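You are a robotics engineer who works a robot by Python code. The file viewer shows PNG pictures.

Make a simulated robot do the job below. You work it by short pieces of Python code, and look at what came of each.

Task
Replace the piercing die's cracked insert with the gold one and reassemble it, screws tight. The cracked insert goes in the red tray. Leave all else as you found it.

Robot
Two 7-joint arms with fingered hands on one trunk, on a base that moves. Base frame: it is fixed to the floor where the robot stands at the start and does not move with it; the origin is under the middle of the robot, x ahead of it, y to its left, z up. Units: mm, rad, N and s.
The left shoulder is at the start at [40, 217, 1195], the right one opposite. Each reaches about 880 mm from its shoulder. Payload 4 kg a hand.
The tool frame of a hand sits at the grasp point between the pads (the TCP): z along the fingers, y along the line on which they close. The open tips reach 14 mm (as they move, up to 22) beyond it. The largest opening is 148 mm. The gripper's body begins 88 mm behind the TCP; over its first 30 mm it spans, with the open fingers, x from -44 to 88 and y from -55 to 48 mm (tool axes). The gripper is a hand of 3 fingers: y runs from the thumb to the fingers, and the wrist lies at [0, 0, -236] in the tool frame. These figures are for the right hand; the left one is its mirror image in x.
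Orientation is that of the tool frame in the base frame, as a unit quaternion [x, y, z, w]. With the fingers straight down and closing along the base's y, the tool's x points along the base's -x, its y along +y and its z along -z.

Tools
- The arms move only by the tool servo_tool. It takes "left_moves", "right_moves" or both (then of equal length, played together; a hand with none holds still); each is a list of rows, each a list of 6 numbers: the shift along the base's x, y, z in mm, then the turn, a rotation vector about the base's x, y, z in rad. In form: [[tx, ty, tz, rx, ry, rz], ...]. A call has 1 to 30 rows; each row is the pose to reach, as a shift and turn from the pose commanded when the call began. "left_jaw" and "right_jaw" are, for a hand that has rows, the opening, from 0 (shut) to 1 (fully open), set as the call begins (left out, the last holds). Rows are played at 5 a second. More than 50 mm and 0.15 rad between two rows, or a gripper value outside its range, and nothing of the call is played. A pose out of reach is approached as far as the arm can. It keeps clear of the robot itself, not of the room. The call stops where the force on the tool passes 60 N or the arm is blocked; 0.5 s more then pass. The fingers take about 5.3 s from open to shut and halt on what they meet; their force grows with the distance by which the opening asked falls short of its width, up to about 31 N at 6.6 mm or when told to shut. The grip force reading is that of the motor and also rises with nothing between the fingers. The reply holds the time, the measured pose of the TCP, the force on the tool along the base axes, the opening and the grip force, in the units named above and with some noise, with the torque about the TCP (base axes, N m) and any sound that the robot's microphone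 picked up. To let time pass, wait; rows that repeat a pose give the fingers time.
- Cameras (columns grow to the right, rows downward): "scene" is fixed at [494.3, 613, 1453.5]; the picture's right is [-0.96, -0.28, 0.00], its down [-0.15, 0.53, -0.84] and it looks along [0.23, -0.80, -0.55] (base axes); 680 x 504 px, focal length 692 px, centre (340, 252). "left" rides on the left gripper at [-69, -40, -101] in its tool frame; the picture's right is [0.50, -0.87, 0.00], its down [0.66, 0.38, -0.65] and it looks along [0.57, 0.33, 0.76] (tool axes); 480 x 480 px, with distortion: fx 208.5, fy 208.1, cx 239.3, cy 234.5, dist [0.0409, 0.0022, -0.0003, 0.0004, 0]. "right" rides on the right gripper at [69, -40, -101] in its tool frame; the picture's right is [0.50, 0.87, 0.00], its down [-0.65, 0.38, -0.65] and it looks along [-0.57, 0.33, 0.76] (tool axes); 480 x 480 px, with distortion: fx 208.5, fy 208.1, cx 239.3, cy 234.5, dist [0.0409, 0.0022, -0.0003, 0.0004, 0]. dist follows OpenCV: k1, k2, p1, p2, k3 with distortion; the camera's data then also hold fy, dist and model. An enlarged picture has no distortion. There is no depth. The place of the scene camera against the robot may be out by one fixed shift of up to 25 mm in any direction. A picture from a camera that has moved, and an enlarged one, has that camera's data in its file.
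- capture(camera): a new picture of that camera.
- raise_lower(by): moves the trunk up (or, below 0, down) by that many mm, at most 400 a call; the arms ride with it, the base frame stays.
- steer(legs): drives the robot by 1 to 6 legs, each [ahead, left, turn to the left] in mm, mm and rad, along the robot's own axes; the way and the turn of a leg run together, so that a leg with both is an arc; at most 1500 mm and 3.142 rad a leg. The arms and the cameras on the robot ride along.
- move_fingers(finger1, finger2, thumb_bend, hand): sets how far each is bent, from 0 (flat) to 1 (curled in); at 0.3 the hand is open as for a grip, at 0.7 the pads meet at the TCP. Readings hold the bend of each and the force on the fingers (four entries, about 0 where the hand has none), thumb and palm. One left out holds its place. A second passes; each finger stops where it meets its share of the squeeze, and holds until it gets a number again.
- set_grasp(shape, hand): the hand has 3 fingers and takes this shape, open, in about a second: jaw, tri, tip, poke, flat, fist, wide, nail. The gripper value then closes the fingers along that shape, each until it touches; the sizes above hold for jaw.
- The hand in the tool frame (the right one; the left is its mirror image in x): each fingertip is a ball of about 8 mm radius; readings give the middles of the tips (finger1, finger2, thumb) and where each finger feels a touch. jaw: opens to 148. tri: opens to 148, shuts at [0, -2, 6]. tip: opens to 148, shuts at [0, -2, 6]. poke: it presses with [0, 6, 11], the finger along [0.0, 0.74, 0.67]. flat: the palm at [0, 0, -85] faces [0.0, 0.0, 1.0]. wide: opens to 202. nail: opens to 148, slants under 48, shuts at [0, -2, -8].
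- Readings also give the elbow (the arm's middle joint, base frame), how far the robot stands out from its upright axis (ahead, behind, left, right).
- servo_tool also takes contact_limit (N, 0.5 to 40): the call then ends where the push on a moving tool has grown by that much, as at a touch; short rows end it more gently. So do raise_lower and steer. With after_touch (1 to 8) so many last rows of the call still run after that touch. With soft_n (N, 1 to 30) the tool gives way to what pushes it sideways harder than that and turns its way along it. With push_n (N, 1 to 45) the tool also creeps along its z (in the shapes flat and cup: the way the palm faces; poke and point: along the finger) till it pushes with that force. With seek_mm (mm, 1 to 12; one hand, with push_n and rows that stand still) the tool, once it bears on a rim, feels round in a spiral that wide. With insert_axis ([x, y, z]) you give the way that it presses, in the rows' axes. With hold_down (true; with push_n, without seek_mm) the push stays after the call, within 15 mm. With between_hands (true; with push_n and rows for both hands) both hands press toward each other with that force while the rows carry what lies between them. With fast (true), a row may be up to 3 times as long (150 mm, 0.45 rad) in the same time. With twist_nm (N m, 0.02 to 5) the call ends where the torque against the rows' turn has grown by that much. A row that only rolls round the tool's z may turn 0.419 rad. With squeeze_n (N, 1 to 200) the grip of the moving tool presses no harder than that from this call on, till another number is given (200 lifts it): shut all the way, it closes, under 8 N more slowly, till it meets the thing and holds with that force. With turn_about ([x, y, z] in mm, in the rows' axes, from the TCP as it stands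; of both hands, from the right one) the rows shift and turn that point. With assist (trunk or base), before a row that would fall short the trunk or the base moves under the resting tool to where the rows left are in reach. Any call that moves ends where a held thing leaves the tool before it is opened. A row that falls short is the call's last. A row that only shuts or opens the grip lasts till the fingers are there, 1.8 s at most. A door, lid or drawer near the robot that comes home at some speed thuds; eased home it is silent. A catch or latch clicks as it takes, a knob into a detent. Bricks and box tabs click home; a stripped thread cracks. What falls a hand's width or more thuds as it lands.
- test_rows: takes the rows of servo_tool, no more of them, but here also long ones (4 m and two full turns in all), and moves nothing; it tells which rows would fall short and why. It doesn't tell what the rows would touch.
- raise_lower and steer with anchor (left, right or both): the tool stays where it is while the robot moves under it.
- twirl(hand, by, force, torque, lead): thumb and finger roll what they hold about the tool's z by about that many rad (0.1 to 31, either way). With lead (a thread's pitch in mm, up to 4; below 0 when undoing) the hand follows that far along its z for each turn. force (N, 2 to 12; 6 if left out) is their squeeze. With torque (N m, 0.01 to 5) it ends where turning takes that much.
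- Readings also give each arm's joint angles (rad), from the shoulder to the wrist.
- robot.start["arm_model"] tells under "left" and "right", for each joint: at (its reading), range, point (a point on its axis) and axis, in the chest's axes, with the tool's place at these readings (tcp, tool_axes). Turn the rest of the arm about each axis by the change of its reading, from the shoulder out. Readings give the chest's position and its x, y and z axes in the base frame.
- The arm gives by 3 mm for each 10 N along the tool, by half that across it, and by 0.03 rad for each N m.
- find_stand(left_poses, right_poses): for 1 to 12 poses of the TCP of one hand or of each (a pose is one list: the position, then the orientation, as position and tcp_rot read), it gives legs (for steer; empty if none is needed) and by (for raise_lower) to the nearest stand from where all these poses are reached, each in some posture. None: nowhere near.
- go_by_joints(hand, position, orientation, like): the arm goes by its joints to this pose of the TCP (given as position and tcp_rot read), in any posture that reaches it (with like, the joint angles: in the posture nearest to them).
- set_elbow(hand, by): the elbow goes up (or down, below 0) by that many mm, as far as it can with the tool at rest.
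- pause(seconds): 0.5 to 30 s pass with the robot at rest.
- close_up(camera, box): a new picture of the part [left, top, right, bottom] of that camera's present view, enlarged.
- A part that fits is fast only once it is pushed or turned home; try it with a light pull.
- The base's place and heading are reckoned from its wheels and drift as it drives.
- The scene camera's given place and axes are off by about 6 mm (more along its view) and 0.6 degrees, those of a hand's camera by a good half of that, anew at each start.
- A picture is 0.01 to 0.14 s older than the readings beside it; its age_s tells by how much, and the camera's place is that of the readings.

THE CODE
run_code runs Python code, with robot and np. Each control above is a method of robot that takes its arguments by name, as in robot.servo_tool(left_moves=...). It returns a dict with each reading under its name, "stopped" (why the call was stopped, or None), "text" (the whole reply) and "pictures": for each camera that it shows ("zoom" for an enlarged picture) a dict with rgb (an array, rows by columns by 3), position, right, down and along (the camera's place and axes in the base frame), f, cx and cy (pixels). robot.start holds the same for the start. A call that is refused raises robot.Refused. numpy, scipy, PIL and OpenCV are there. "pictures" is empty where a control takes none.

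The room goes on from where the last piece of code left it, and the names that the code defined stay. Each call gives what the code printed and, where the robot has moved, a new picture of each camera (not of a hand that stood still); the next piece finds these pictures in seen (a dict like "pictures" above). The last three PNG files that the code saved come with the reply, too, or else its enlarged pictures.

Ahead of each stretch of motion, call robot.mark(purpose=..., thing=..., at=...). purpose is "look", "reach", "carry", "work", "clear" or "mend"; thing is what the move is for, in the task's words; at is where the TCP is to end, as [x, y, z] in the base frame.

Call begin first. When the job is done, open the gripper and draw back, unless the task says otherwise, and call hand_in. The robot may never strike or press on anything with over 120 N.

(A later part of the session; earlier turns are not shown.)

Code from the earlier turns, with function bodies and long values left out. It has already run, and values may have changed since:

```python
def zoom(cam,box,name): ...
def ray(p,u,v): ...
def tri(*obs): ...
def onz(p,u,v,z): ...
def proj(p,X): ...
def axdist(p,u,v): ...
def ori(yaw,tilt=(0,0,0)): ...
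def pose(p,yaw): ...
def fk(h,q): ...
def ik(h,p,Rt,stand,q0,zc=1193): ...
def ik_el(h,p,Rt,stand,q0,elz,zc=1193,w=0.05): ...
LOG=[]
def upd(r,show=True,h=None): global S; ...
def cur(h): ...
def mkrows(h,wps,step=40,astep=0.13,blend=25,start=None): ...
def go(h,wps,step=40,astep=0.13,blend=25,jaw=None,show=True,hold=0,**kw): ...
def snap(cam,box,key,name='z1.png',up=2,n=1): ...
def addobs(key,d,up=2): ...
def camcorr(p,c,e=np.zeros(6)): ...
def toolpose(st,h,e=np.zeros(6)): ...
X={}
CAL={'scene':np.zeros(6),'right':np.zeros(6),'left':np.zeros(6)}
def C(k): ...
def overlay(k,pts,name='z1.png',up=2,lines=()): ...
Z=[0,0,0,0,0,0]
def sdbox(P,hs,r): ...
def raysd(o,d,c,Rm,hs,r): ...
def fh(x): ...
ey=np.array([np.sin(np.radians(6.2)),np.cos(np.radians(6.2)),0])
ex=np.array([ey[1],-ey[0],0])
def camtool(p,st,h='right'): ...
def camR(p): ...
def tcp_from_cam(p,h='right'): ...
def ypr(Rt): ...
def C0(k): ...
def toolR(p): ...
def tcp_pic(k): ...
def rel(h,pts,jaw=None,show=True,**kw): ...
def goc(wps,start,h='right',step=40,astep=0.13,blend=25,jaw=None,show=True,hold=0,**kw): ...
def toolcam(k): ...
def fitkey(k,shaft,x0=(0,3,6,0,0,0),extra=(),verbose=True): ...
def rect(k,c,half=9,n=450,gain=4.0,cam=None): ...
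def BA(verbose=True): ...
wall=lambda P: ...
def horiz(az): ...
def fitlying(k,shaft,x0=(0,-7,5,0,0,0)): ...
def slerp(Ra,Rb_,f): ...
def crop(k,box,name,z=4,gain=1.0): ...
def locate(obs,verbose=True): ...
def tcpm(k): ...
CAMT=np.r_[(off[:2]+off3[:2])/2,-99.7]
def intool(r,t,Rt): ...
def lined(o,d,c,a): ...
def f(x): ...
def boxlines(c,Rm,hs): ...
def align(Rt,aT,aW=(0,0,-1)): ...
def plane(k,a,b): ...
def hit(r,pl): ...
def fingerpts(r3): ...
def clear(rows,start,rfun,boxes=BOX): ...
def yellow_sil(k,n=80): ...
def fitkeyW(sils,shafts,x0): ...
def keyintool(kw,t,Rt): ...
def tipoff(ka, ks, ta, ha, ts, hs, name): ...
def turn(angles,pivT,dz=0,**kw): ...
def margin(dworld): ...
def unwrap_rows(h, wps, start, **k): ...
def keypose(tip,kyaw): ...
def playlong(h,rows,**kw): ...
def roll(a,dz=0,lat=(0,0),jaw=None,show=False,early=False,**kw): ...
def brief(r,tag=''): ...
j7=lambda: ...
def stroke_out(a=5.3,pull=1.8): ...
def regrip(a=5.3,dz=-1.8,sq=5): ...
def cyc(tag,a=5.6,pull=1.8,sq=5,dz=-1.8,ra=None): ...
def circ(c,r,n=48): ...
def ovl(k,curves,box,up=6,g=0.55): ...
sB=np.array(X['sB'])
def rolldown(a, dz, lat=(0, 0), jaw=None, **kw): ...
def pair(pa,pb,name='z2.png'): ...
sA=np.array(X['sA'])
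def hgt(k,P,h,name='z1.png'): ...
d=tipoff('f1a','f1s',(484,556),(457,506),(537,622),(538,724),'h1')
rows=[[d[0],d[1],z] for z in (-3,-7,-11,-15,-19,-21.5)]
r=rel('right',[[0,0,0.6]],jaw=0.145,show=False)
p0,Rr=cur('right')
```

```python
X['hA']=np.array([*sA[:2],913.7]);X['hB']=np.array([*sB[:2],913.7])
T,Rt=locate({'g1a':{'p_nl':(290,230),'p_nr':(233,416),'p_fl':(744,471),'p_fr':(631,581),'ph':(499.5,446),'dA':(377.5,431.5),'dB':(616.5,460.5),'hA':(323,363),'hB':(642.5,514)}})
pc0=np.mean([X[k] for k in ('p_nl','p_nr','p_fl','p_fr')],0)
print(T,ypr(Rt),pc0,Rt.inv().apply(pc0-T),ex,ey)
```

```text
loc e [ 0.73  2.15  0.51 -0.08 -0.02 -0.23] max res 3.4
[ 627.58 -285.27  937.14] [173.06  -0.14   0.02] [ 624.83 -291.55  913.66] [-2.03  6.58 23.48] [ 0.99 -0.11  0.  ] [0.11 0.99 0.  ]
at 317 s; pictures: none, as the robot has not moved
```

```python
r=rel('right',[[-1,0.1,-5,0,0,.006],[-2,0.2,-14,0,0,.012],[-2,0.2,-20,0,0,.012],[-2,0.2,-22.3,0,0,.012]],show=False);brief(r,'down')
r=rel('right',[Z,Z,Z],jaw=0,squeeze_n=9)
snap('right',[60,40,420,400],'g2a','z2.png',n=2);snap('scene',[355,180,468,264],'g2s','z1.png',n=2);
```

```text
down t 319.0 [625.2, -285.0, 915.0] j7 -0.284 F [0.9, 0.1, 0.6] Mz -0.02 w 130.1 ff [0.0, 0.0, 0.0, 0.0, 0.0, 0.0] None None  []
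t 322.6 stopped: None
  right [625.0, -282.0, 914.0] ypr [174.27  -0.11  -0.01] F [0.5, 3.3, 0.4] M [0.02, -0.01, 0.01] w 74.5 gf 8.8
    tips [[30.6, 16.4, 6.2], [-27.6, 16.1, 5.4], [0.4, -58.9, 6.2]] bend [0.55, 0.57, 0.44] ff [7.0, 6.5, 0.0, 0.0, 9.4, 0.0] q [1.738, 0.771, -1.688, 2.264, -2.047, 1.801, -0.281]
    {'left_mean force': [-0.07, 0.18, -0.12], 'right_mean force': [0.07, 0.39, 0.07], 'right_touch': [[25.9, 16.6, 6.5], [-22.2, 15.0, 6.7], [-0.2, -53.5, 5.0]], "right joints allow a turn about the tool's z of": [3.84, -2.793]}
at 323 s; pictures: scene, right, z2.png, z1.png
```

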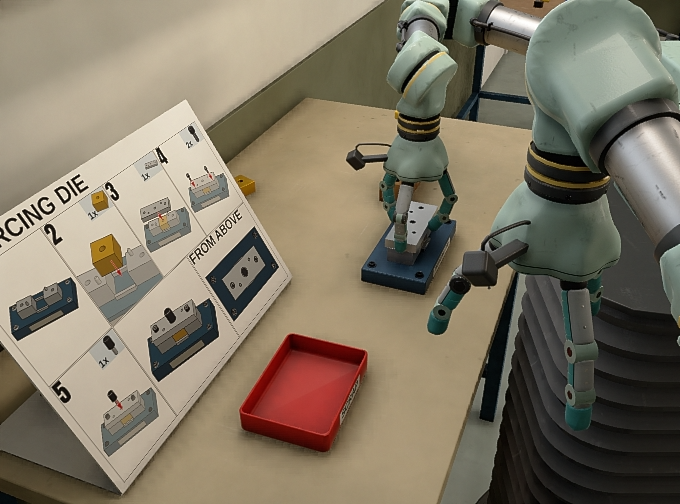

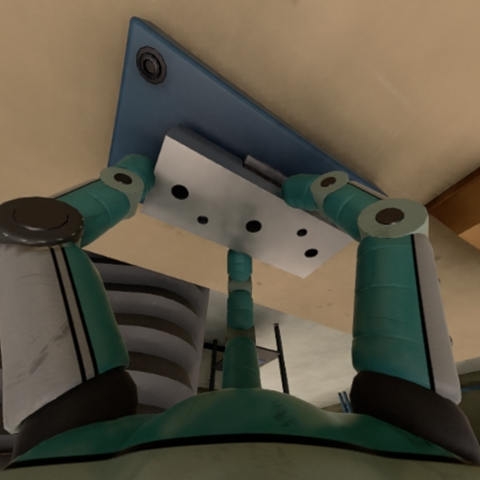

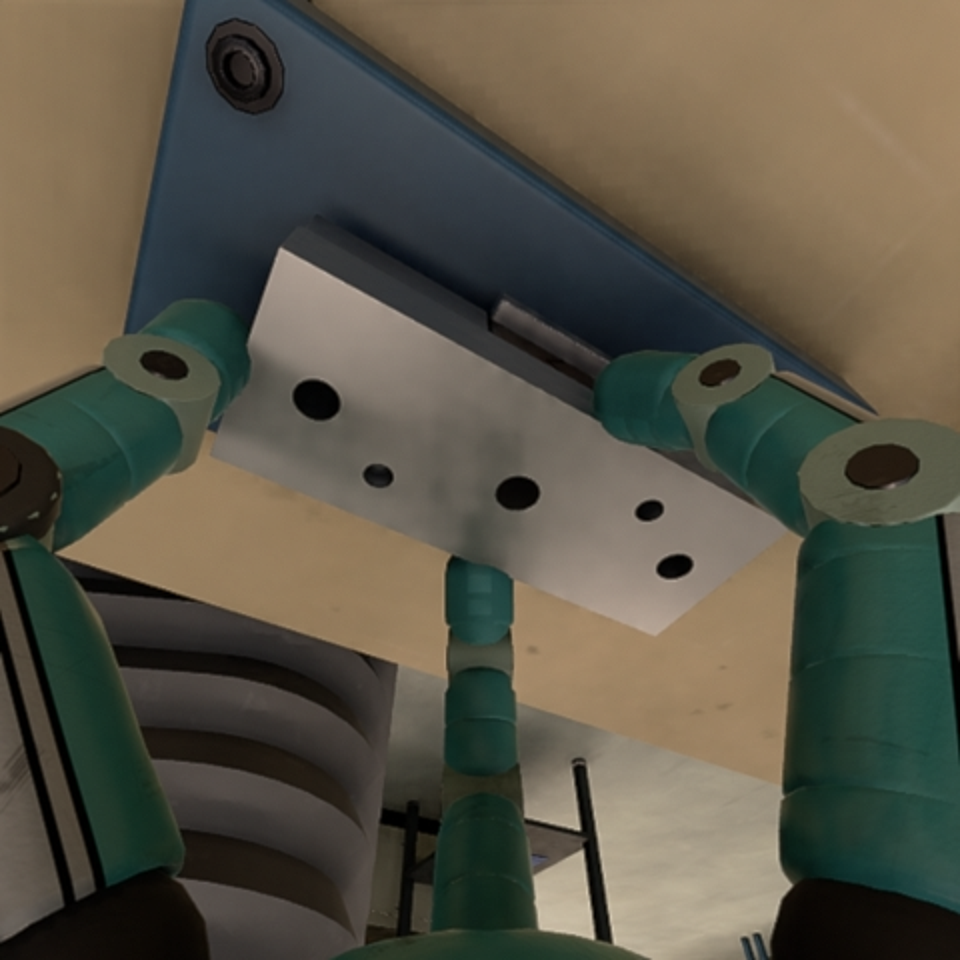

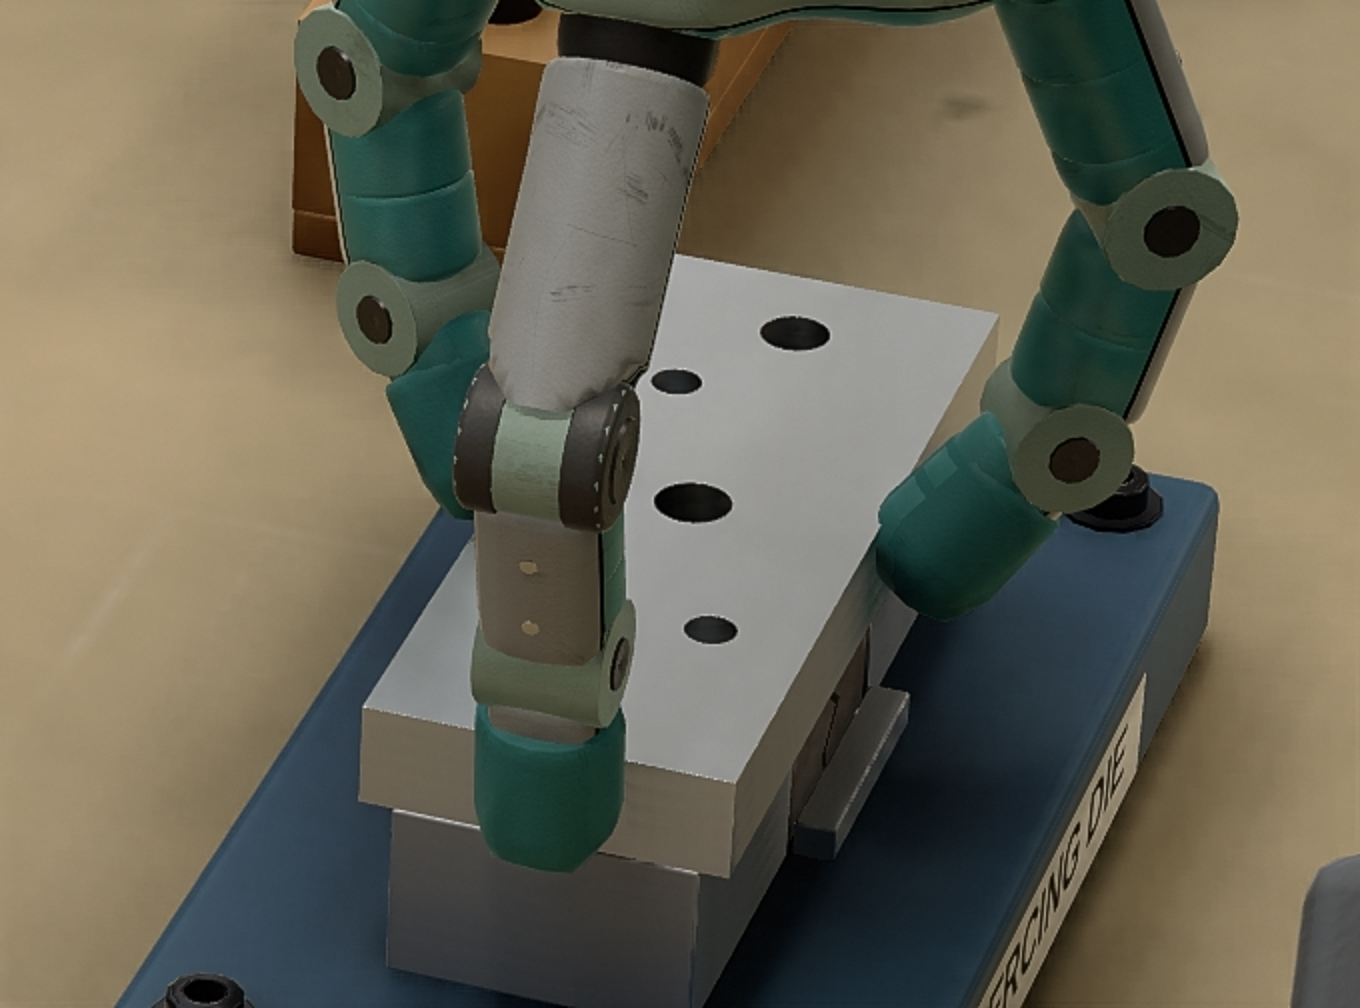

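```python
robot.mark(purpose='carry',thing='stripper plate: off the dowels, onto the table',at=[775,-295,866])
r=rel('right',[[0,0.3,0.2],[0,0.6,0.4],[0,0.8,0.6],[0,0.8,0.8]],jaw=0,squeeze_n=20,show=False);brief(r,'firm')
r=rel('right',[[0,0,z] for z in (1.5,3.5,6,9,12,16)],contact_limit=14)
snap('right',[60,40,420,400],'g3a','z2.png',n=2);snap('scene',[355,180,468,264],'g3s','z1.png',n=2);
```

```text
firm t 323.5 [625.0, -281.7, 914.3] j7 -0.278 F [0.8, 4.7, -0.5] Mz 0.0 w 73.1 ff [16.6, 15.2, 0.0, 0.0, 19.3, 0.1] [[26.0, 17.0, 4.9], [-21.9, 15.6, 4.9], [0.2, -52.1, 6.7]] None  []
t 325.3 stopped: None
  right [623.7, -284.1, 930.7] ypr [174.27   0.    -0.  ] F [0.4, 0.5, -6.7] M [0.11, 0.0, 0.0] w 71.9 gf 19.9
    tips [[30.1, 19.1, 5.8], [-28.1, 16.8, 6.1], [-0.4, -55.1, 6.5]] bend [0.55, 0.57, 0.45] ff [18.5, 18.1, 0.0, 0.0, 16.4, 0.0] q [1.772, 0.773, -1.669, 2.26, -2.012, 1.826, -0.297]
    {'right_touch': [[26.1, 19.3, 5.9], [-22.9, 17.3, 6.1], [0.0, -49.7, 5.6]], "right joints allow a turn about the tool's z of": [3.84, -2.793]}
at 325 s; pictures: scene, right, z2.png, z1.png
```

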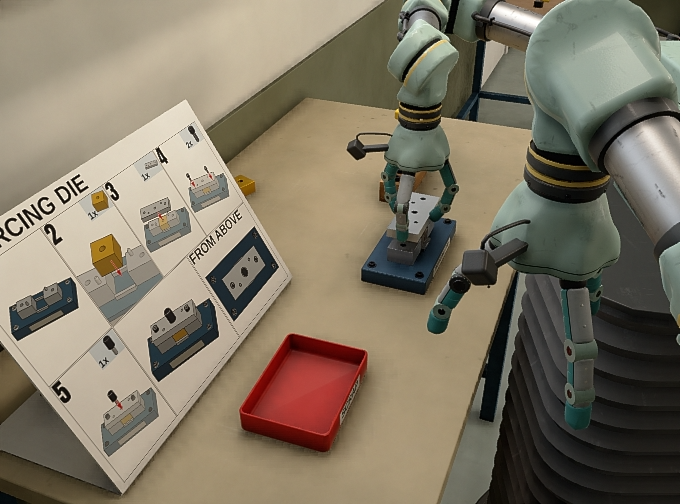

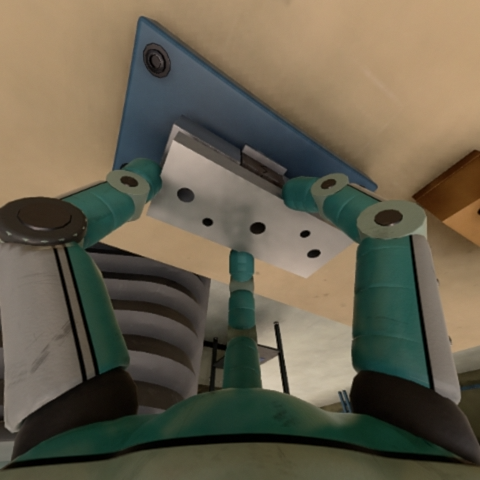

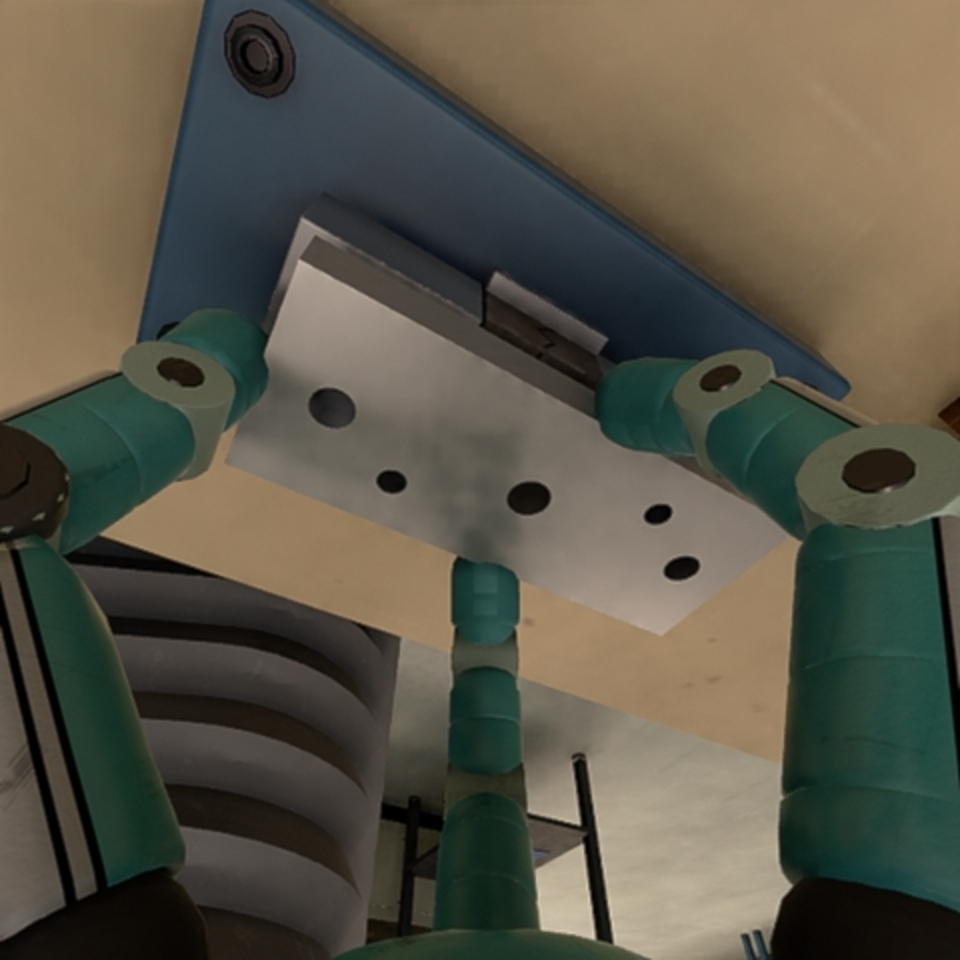

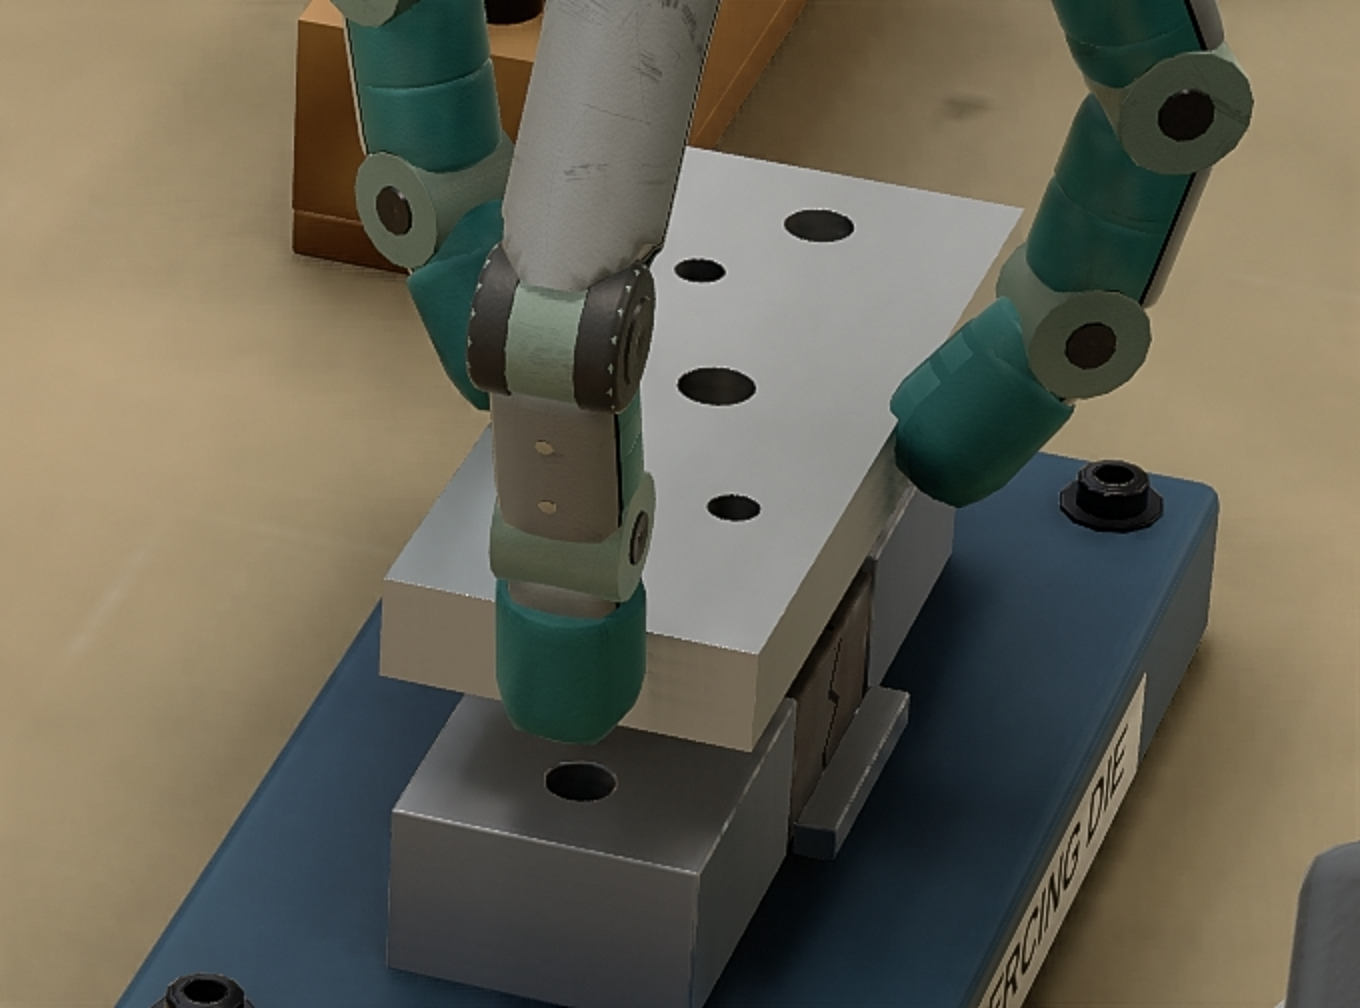

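```python
p0,Rr=cur('right')
go('right',[(p0+[0,0,14],None),([770,-290,940],None),([770,-290,874],None)],step=22,blend=22)
r=rel('right',[[0,0,z] for z in (-3,-6,-8,-10,-12)],contact_limit=7)
snap('right',[60,40,420,400],'g4a','z2.png',n=2);snap('scene',[270,205,383,289],'g4s','z1.png',n=2);snap('scene',[365,195,465,270],'g4d','z3.png',n=3);
```

```text
t 328.3 stopped: None
  right [772.6, -286.9, 873.7] ypr [174.38  -0.02   0.34] F [0.4, -0.2, -5.5] M [0.05, 0.01, -0.04] w 71.2 gf 20.6
    tips [[30.1, 19.0, 5.3], [-26.8, 19.3, 6.2], [0.1, -54.0, 7.0]] bend [0.55, 0.56, 0.45] ff [19.7, 19.4, 0.0, 0.0, 14.0, 0.0] q [1.674, 0.709, -1.777, 1.702, -2.033, 1.7, -0.737]
    {'right_touch': [[24.6, 19.6, 5.9], [-22.5, 18.8, 5.5], [-0.2, -48.8, 6.4]], "right joints allow a turn about the tool's z of": [4.189, -2.269]}
t 330.1 stopped: stopped in row 5 (right hand): the force on the tool changed by as much as was asked; the commanded pose now lies on the row's line, as far along as the tool got
  right [773.0, -288.7, 866.2] ypr [174.27  -0.21  -0.47] F [-0.9, 0.7, -3.2] M [-0.06, -0.02, 0.01] w 71.1 gf 20.2
    tips [[30.5, 21.4, 5.9], [-27.9, 20.2, 5.7], [0.1, -53.3, 6.3]] bend [0.55, 0.56, 0.45] ff [20.4, 19.6, 0.0, 0.1, 12.6, 0.0] q [1.663, 0.703, -1.785, 1.702, -2.044, 1.695, -0.728]
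    {'right_touch': [[26.6, 21.0, 5.7], [-21.9, 20.0, 6.2], [-0.3, -48.8, 5.8]], "right joints allow a turn about the tool's z of": [4.189, -2.269], 'stopped in row 5 (right hand)': "the force on the tool changed by as much as was asked; the commanded pose now lies on the row's line, as far along as the tool got"}
at 330 s; pictures: scene, right, z2.png, z1.png, z3.png
```

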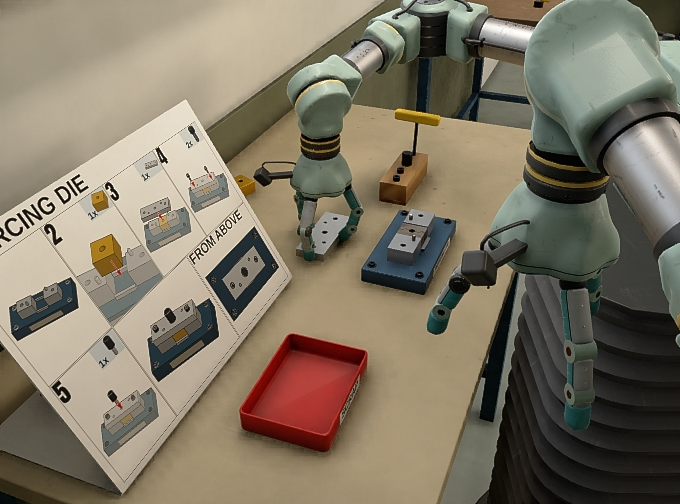

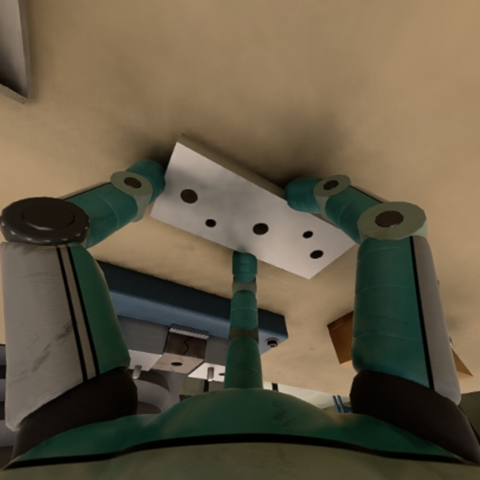

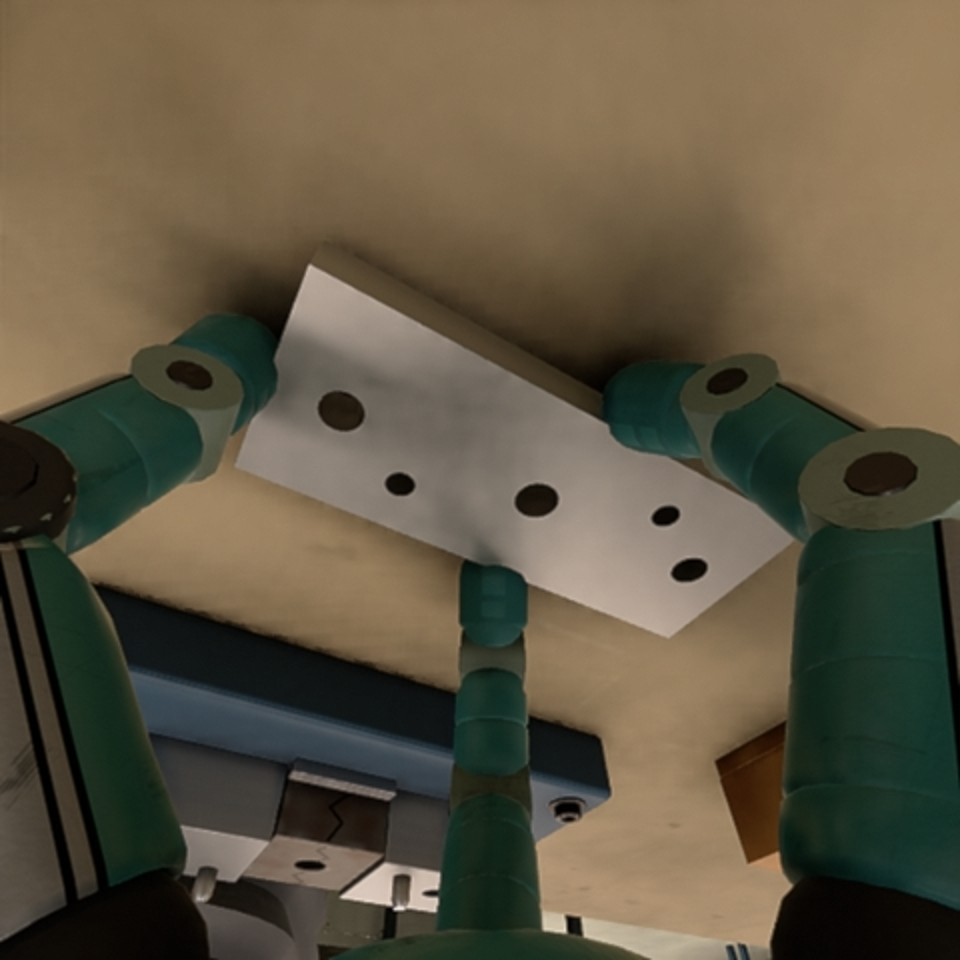

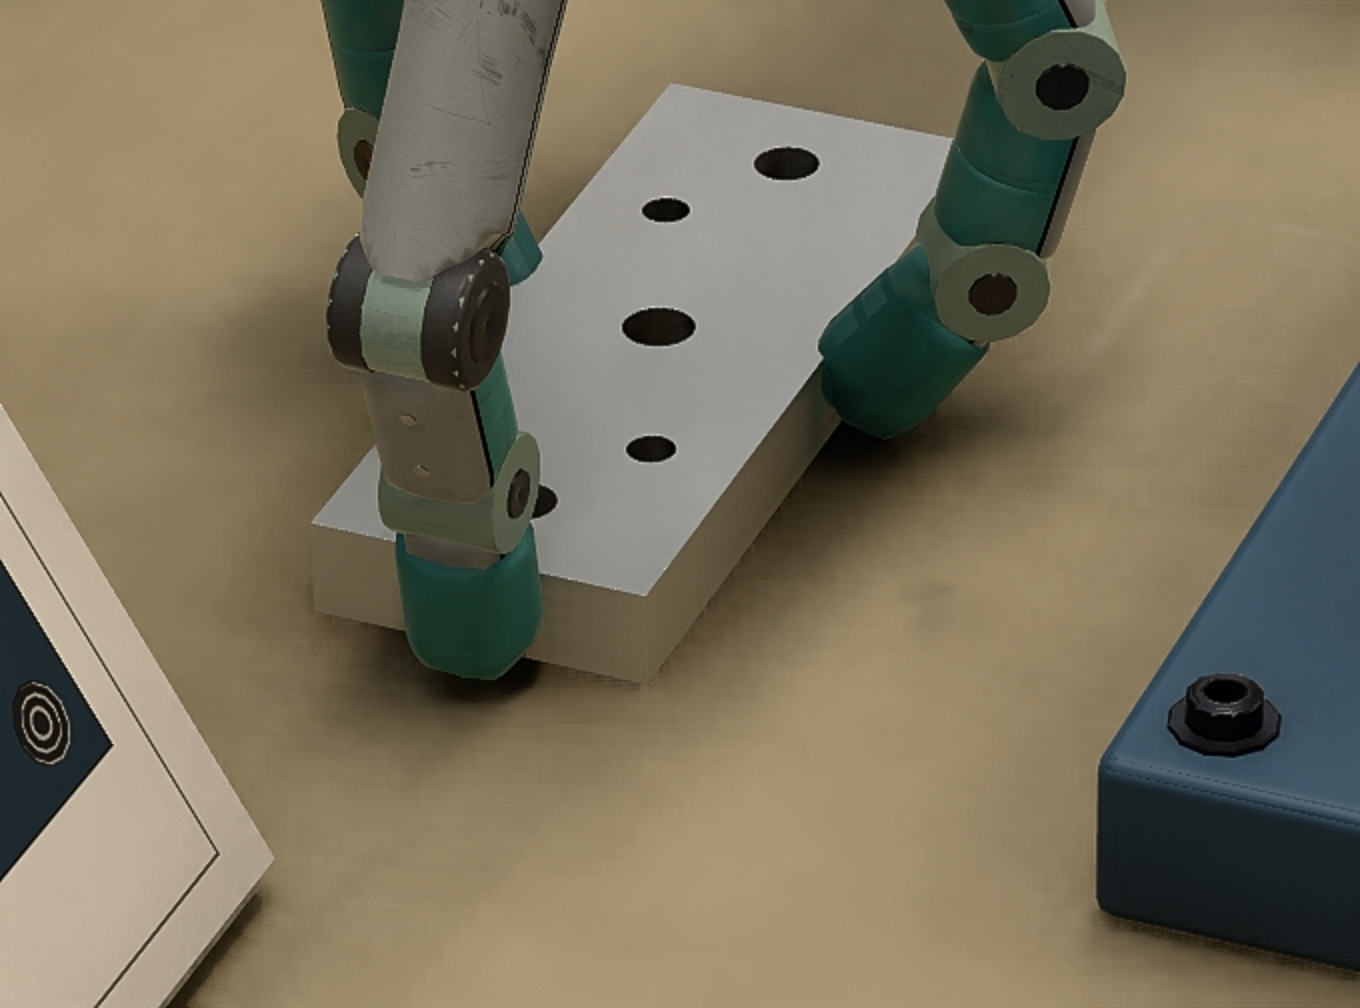

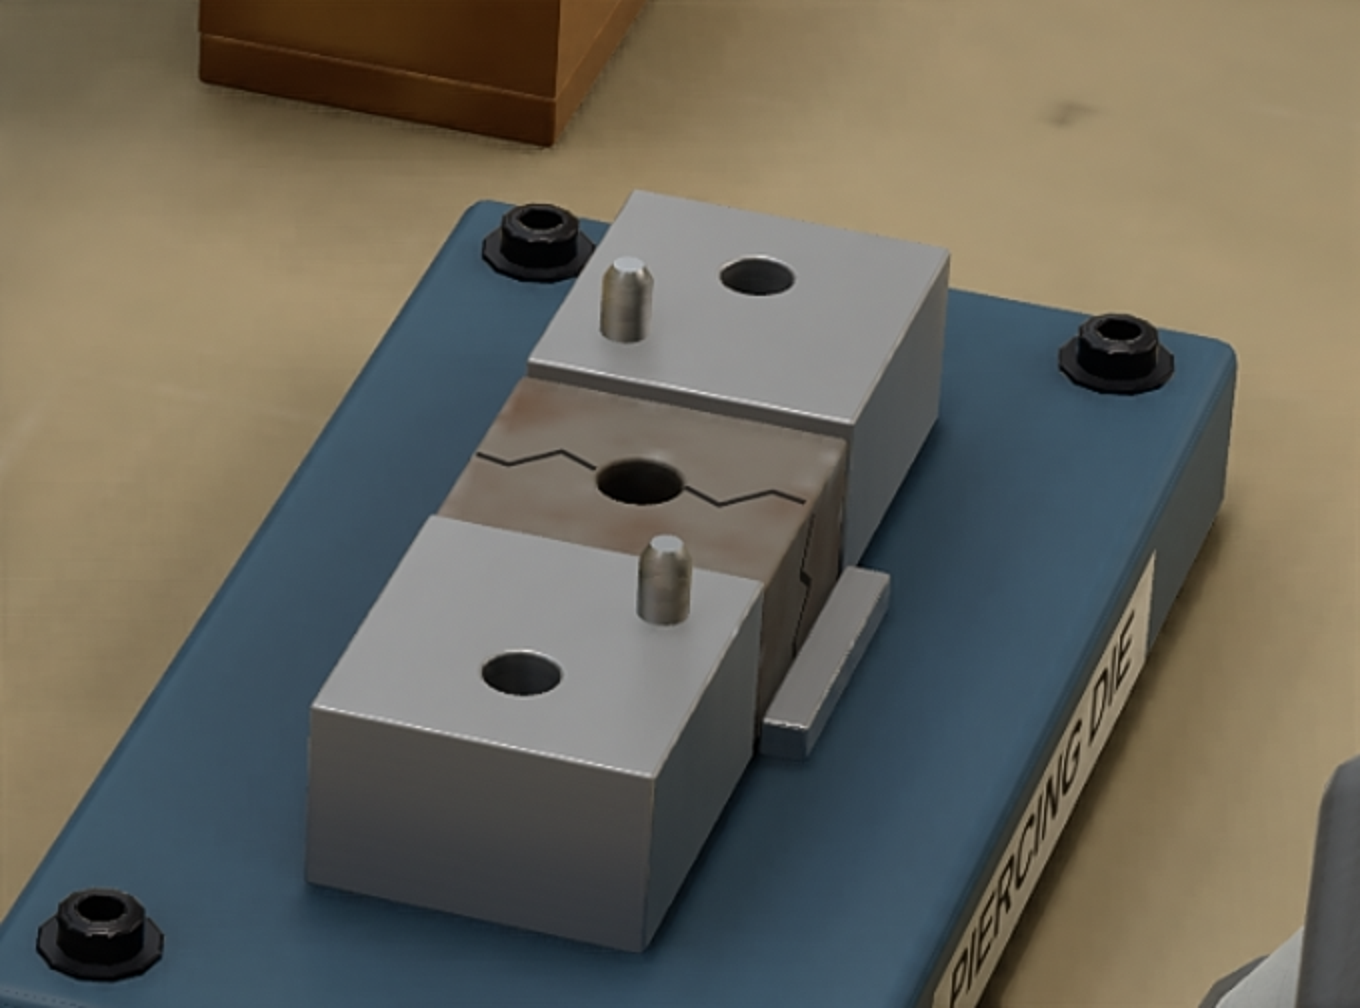

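```python
c=C('g4d');dc=np.array([*X['ph'][:2],0]);ex=np.array(ex);ey=np.array(ey)
def die(P):return np.array([(P-dc)@ex,(P-dc)@ey,P[2]]).round(2)
for n,uv,z in (('bn_nl',(311,706),899.7),('bn_nr',(655,778),899.7),('bn_fl',(429,515),899.7),('bn_fr',(762,582),899.7),('bf_nl',(529,359),899.7),('bf_nr',(852,423),899.7),('bf_fl',(635,190),899.7),('bf_fr',(949,249),899.7),('tA',(521.5,673),899.7),('tB',(757.5,276),899.7),('ih',(640.5,481),897),('i_fl',(526,377),897),('i_fr',(843,441),897),('lip1',(765,723),879),('lip2',(810,732),879),('lip3',(846,566),879),('lip4',(890,574),879),('tdA',(666,543),909.7),('tdB',(627.5,264),909.7),('bdA',(663,611),899.7),('bdB',(625,329),899.7)):
    P=onz(c,uv[0]/2,uv[1]/2,z);print(n,P,die(P))
    if n[:2] in('bn','bf','tA','tB','td'):X[n]=P
snap('right',[120,290,250,420],'g4b','z2.png',n=3)
snap('scene',[60,180,173,330],'sh2','z1.png',n=3);
```

```text
bn_nl [ 651.03 -231.22  899.7 ] [ 19.29  62.98 899.7 ]
bn_nr [ 611.28 -227.06  899.7 ] [-20.68  62.82 899.7 ]
bn_fl [ 646.49 -274.34  899.7 ] [ 19.44  19.62 899.7 ]
bn_fr [ 606.92 -270.25  899.7 ] [-20.34  19.41 899.7 ]
bf_nl [ 642.15 -311.79  899.7 ] [ 19.17 -18.09 899.7 ]
bf_nr [ 602.81 -307.51  899.7 ] [-20.41 -18.08 899.7 ]
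bf_fl [ 637.44 -354.66  899.7 ] [ 19.12 -61.21 899.7 ]
bf_fr [ 598.22 -350.66  899.7 ] [-20.31 -61.47 899.7 ]
tA [ 629.66 -244.15  899.7 ] [ -0.56  47.81 899.7 ]
tB [ 619.41 -338.16  899.7 ] [ -0.59 -46.75 899.7 ]
ih [ 624.99 -292.53  897.  ] [  0.03  -0.79 897.  ]
i_fl [ 642.43 -312.08  897.  ] [ 19.48 -18.34 897.  ]
i_fr [ 603.71 -307.65  897.  ] [-19.49 -18.12 897.  ]
lip1 [ 605.72 -272.89  879.  ] [-21.25  16.66 879.  ]
lip2 [ 600.38 -272.39  879.  ] [-26.61  16.57 879.  ]
lip3 [ 602.36 -309.07  879.  ] [-20.68 -19.68 879.  ]
lip4 [ 597.04 -308.7   879.  ] [-26.01 -19.88 879.  ]
tdA [ 616.66 -259.72  909.7 ] [-11.8   30.93 909.7 ]
tdB [ 632.38 -319.86  909.7 ] [ 10.33 -27.16 909.7 ]
bdA [ 616.69 -261.17  899.7 ] [-11.61  29.49 899.7 ]
bdB [ 632.47 -321.66  899.7 ] [ 10.6  -28.94 899.7 ]
at 330 s; pictures: z2.png, z1.png
```

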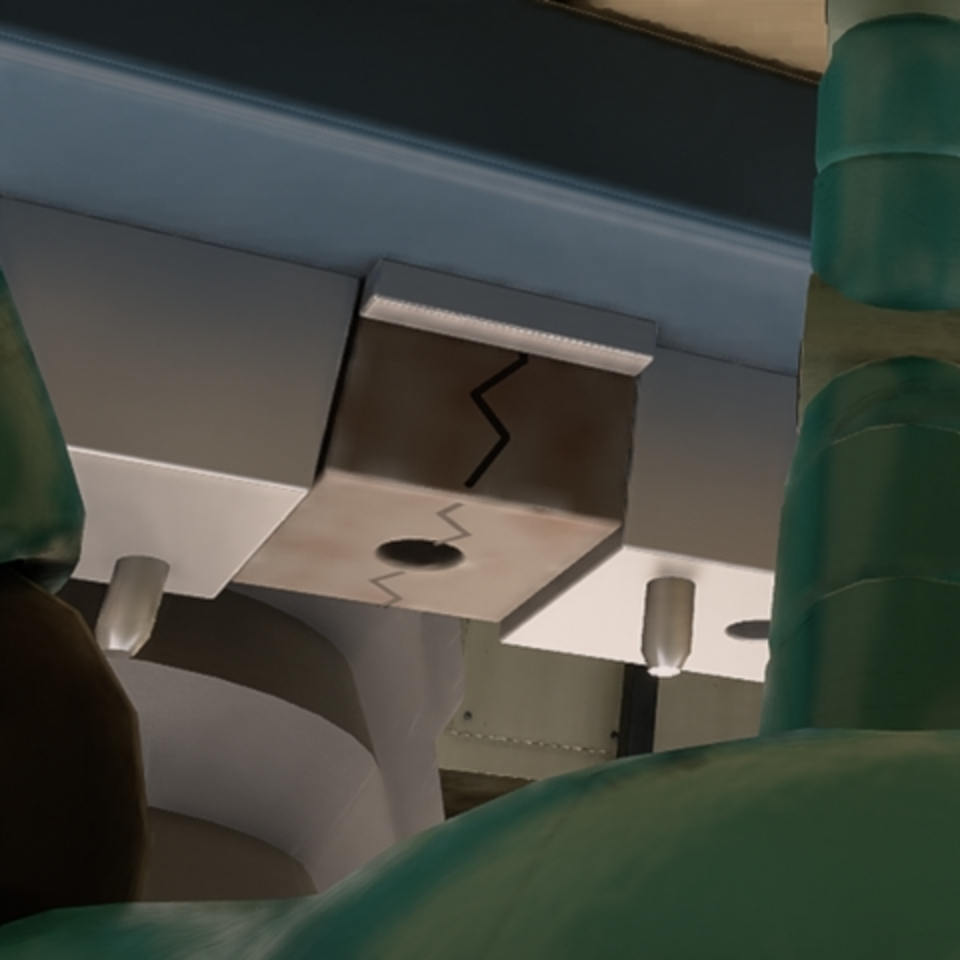

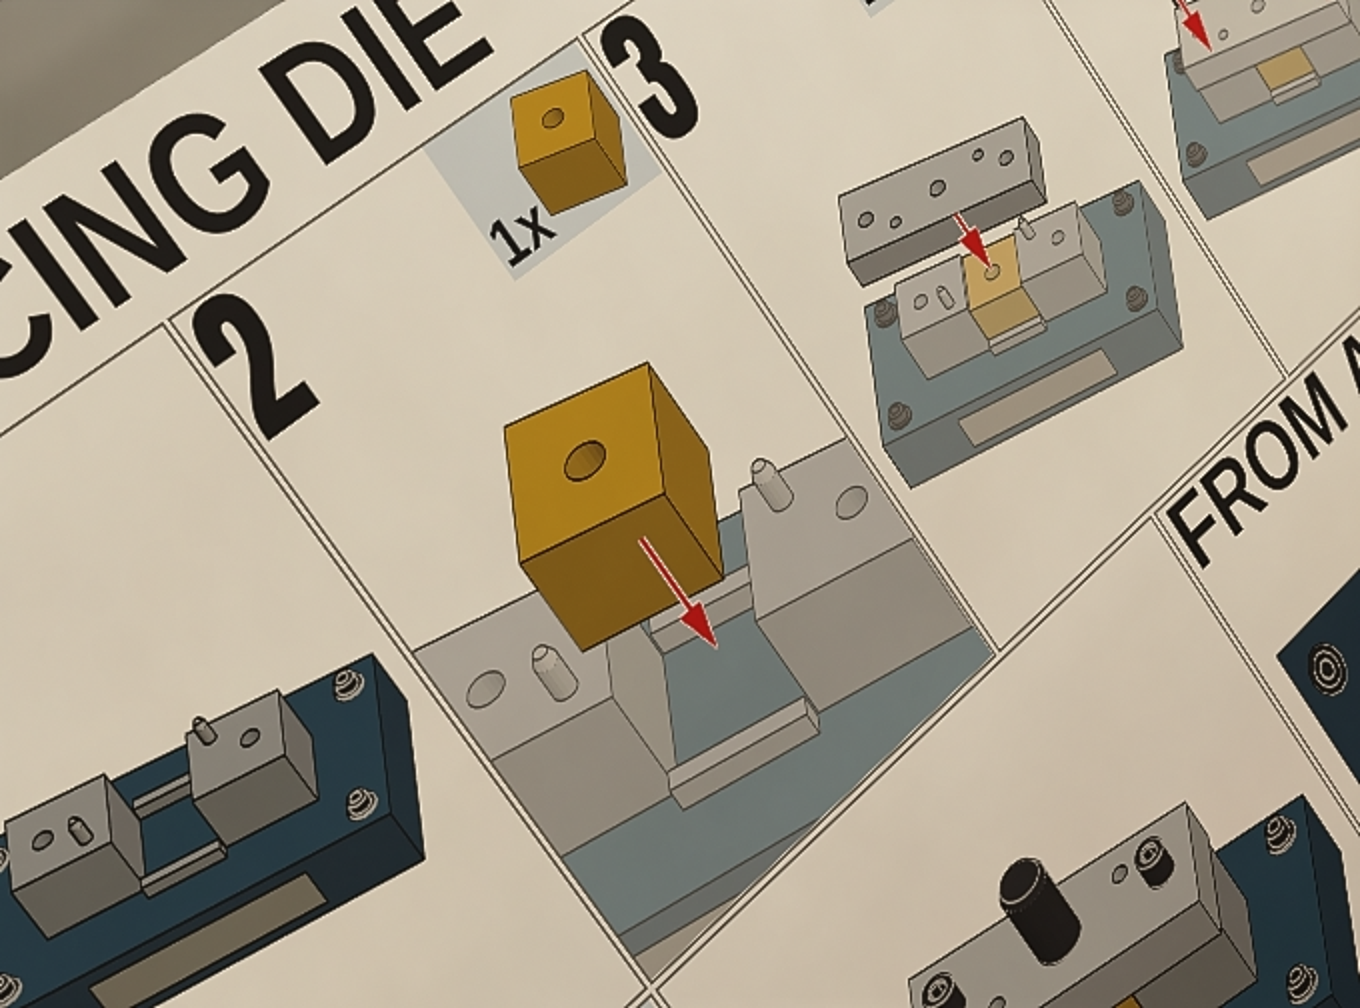

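```python
robot.mark(purpose='clear',thing='stripper plate',at=[773,-289,900])
upd(robot.move_fingers(finger1=0.51,finger2=0.51,thumb_bend=0.40,hand='right'),h='right')
snap('right',[60,40,420,400],'g5a',None,n=2);snap('scene',[270,205,383,289],'g5s',None,n=2)
DC=dc-0.5*ex+0.3*ey
robot.mark(purpose='reach',thing='cracked insert',at=list(DC-22.5*ex+[1,0.5,896.5]))
p0,Rr=cur('right');tg=DC-27*ex+[1,0.5,0]
go('right',[(p0+[0,0,75],ori(170)),(tg+[0,0,945],ori(83.8)),(tg+[0,0,932],ori(83.8))],step=30,blend=25)
upd(robot.move_fingers(finger1=0.695,finger2=0.695,thumb_bend=0.41,hand='right'),h='right')
snap('right',[60,40,420,400],'i1a','z2.png',n=2);snap('scene',[365,175,478,259],'i1s','z1.png',n=2);
```

```text
t 331.3 stopped: None
  right [772.6, -289.1, 866.1] ypr [174.27  -0.21  -0.35] F [0.4, 0.3, 0.9] M [-0.02, -0.01, 0.01] w 78.3 gf 0.1
    tips [[37.9, 21.9, 6.3], [-38.0, 22.0, 5.9], [0.9, -63.7, 6.2]] bend [0.51, 0.51, 0.42] ff [0.1, 0.1, 0.0, 0.0, 0.1, 0.1] q [1.662, 0.707, -1.784, 1.703, -2.042, 1.691, -0.726]
    {'left_mean force': [-0.14, 0.03, 0.07], 'right_mean force': [0.09, 0.12, -0.58]}
t 335.0 stopped: None
  right [597.6, -288.4, 931.6] ypr [83.84 -0.48 -0.19] F [-0.3, -0.1, -0.2] M [0.02, -0.03, 0.01] w 78.2 gf 0.1
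    tips [[37.9, 21.9, 6.3], [-38.0, 22.0, 5.9], [0.2, -63.1, 6.1]] bend [0.51, 0.51, 0.42] ff [0.1, 0.1, 0.0, 0.0, 0.1, 0.1] q [1.609, 0.77, -1.449, 2.361, -2.14, 2.042, 1.292]
    {"right joints allow a turn about the tool's z of": [2.269, -4.363]}
t 336.3 stopped: None
  right [597.5, -288.5, 931.5] ypr [84.  -0.4 -0.1] F [0.1, 0.8, 0.4] M [0.0, -0.01, 0.03] w 55.8 gf 0.1
    tips [[13.3, 8.1, 6.8], [-14.8, 7.6, 8.3], [0.1, -61.9, 6.0]] bend [0.65, 0.65, 0.42] ff [0.1, 0.1, 0.1, 0.1, 0.0, 0.1] q [1.609, 0.77, -1.449, 2.361, -2.14, 2.042, 1.29]
    {'left_mean force': [-0.02, 0.09, 0.01], 'right_mean force': [-0.12, 0.03, -0.27]}
at 336 s; pictures: scene, right, z2.png, z1.png
```

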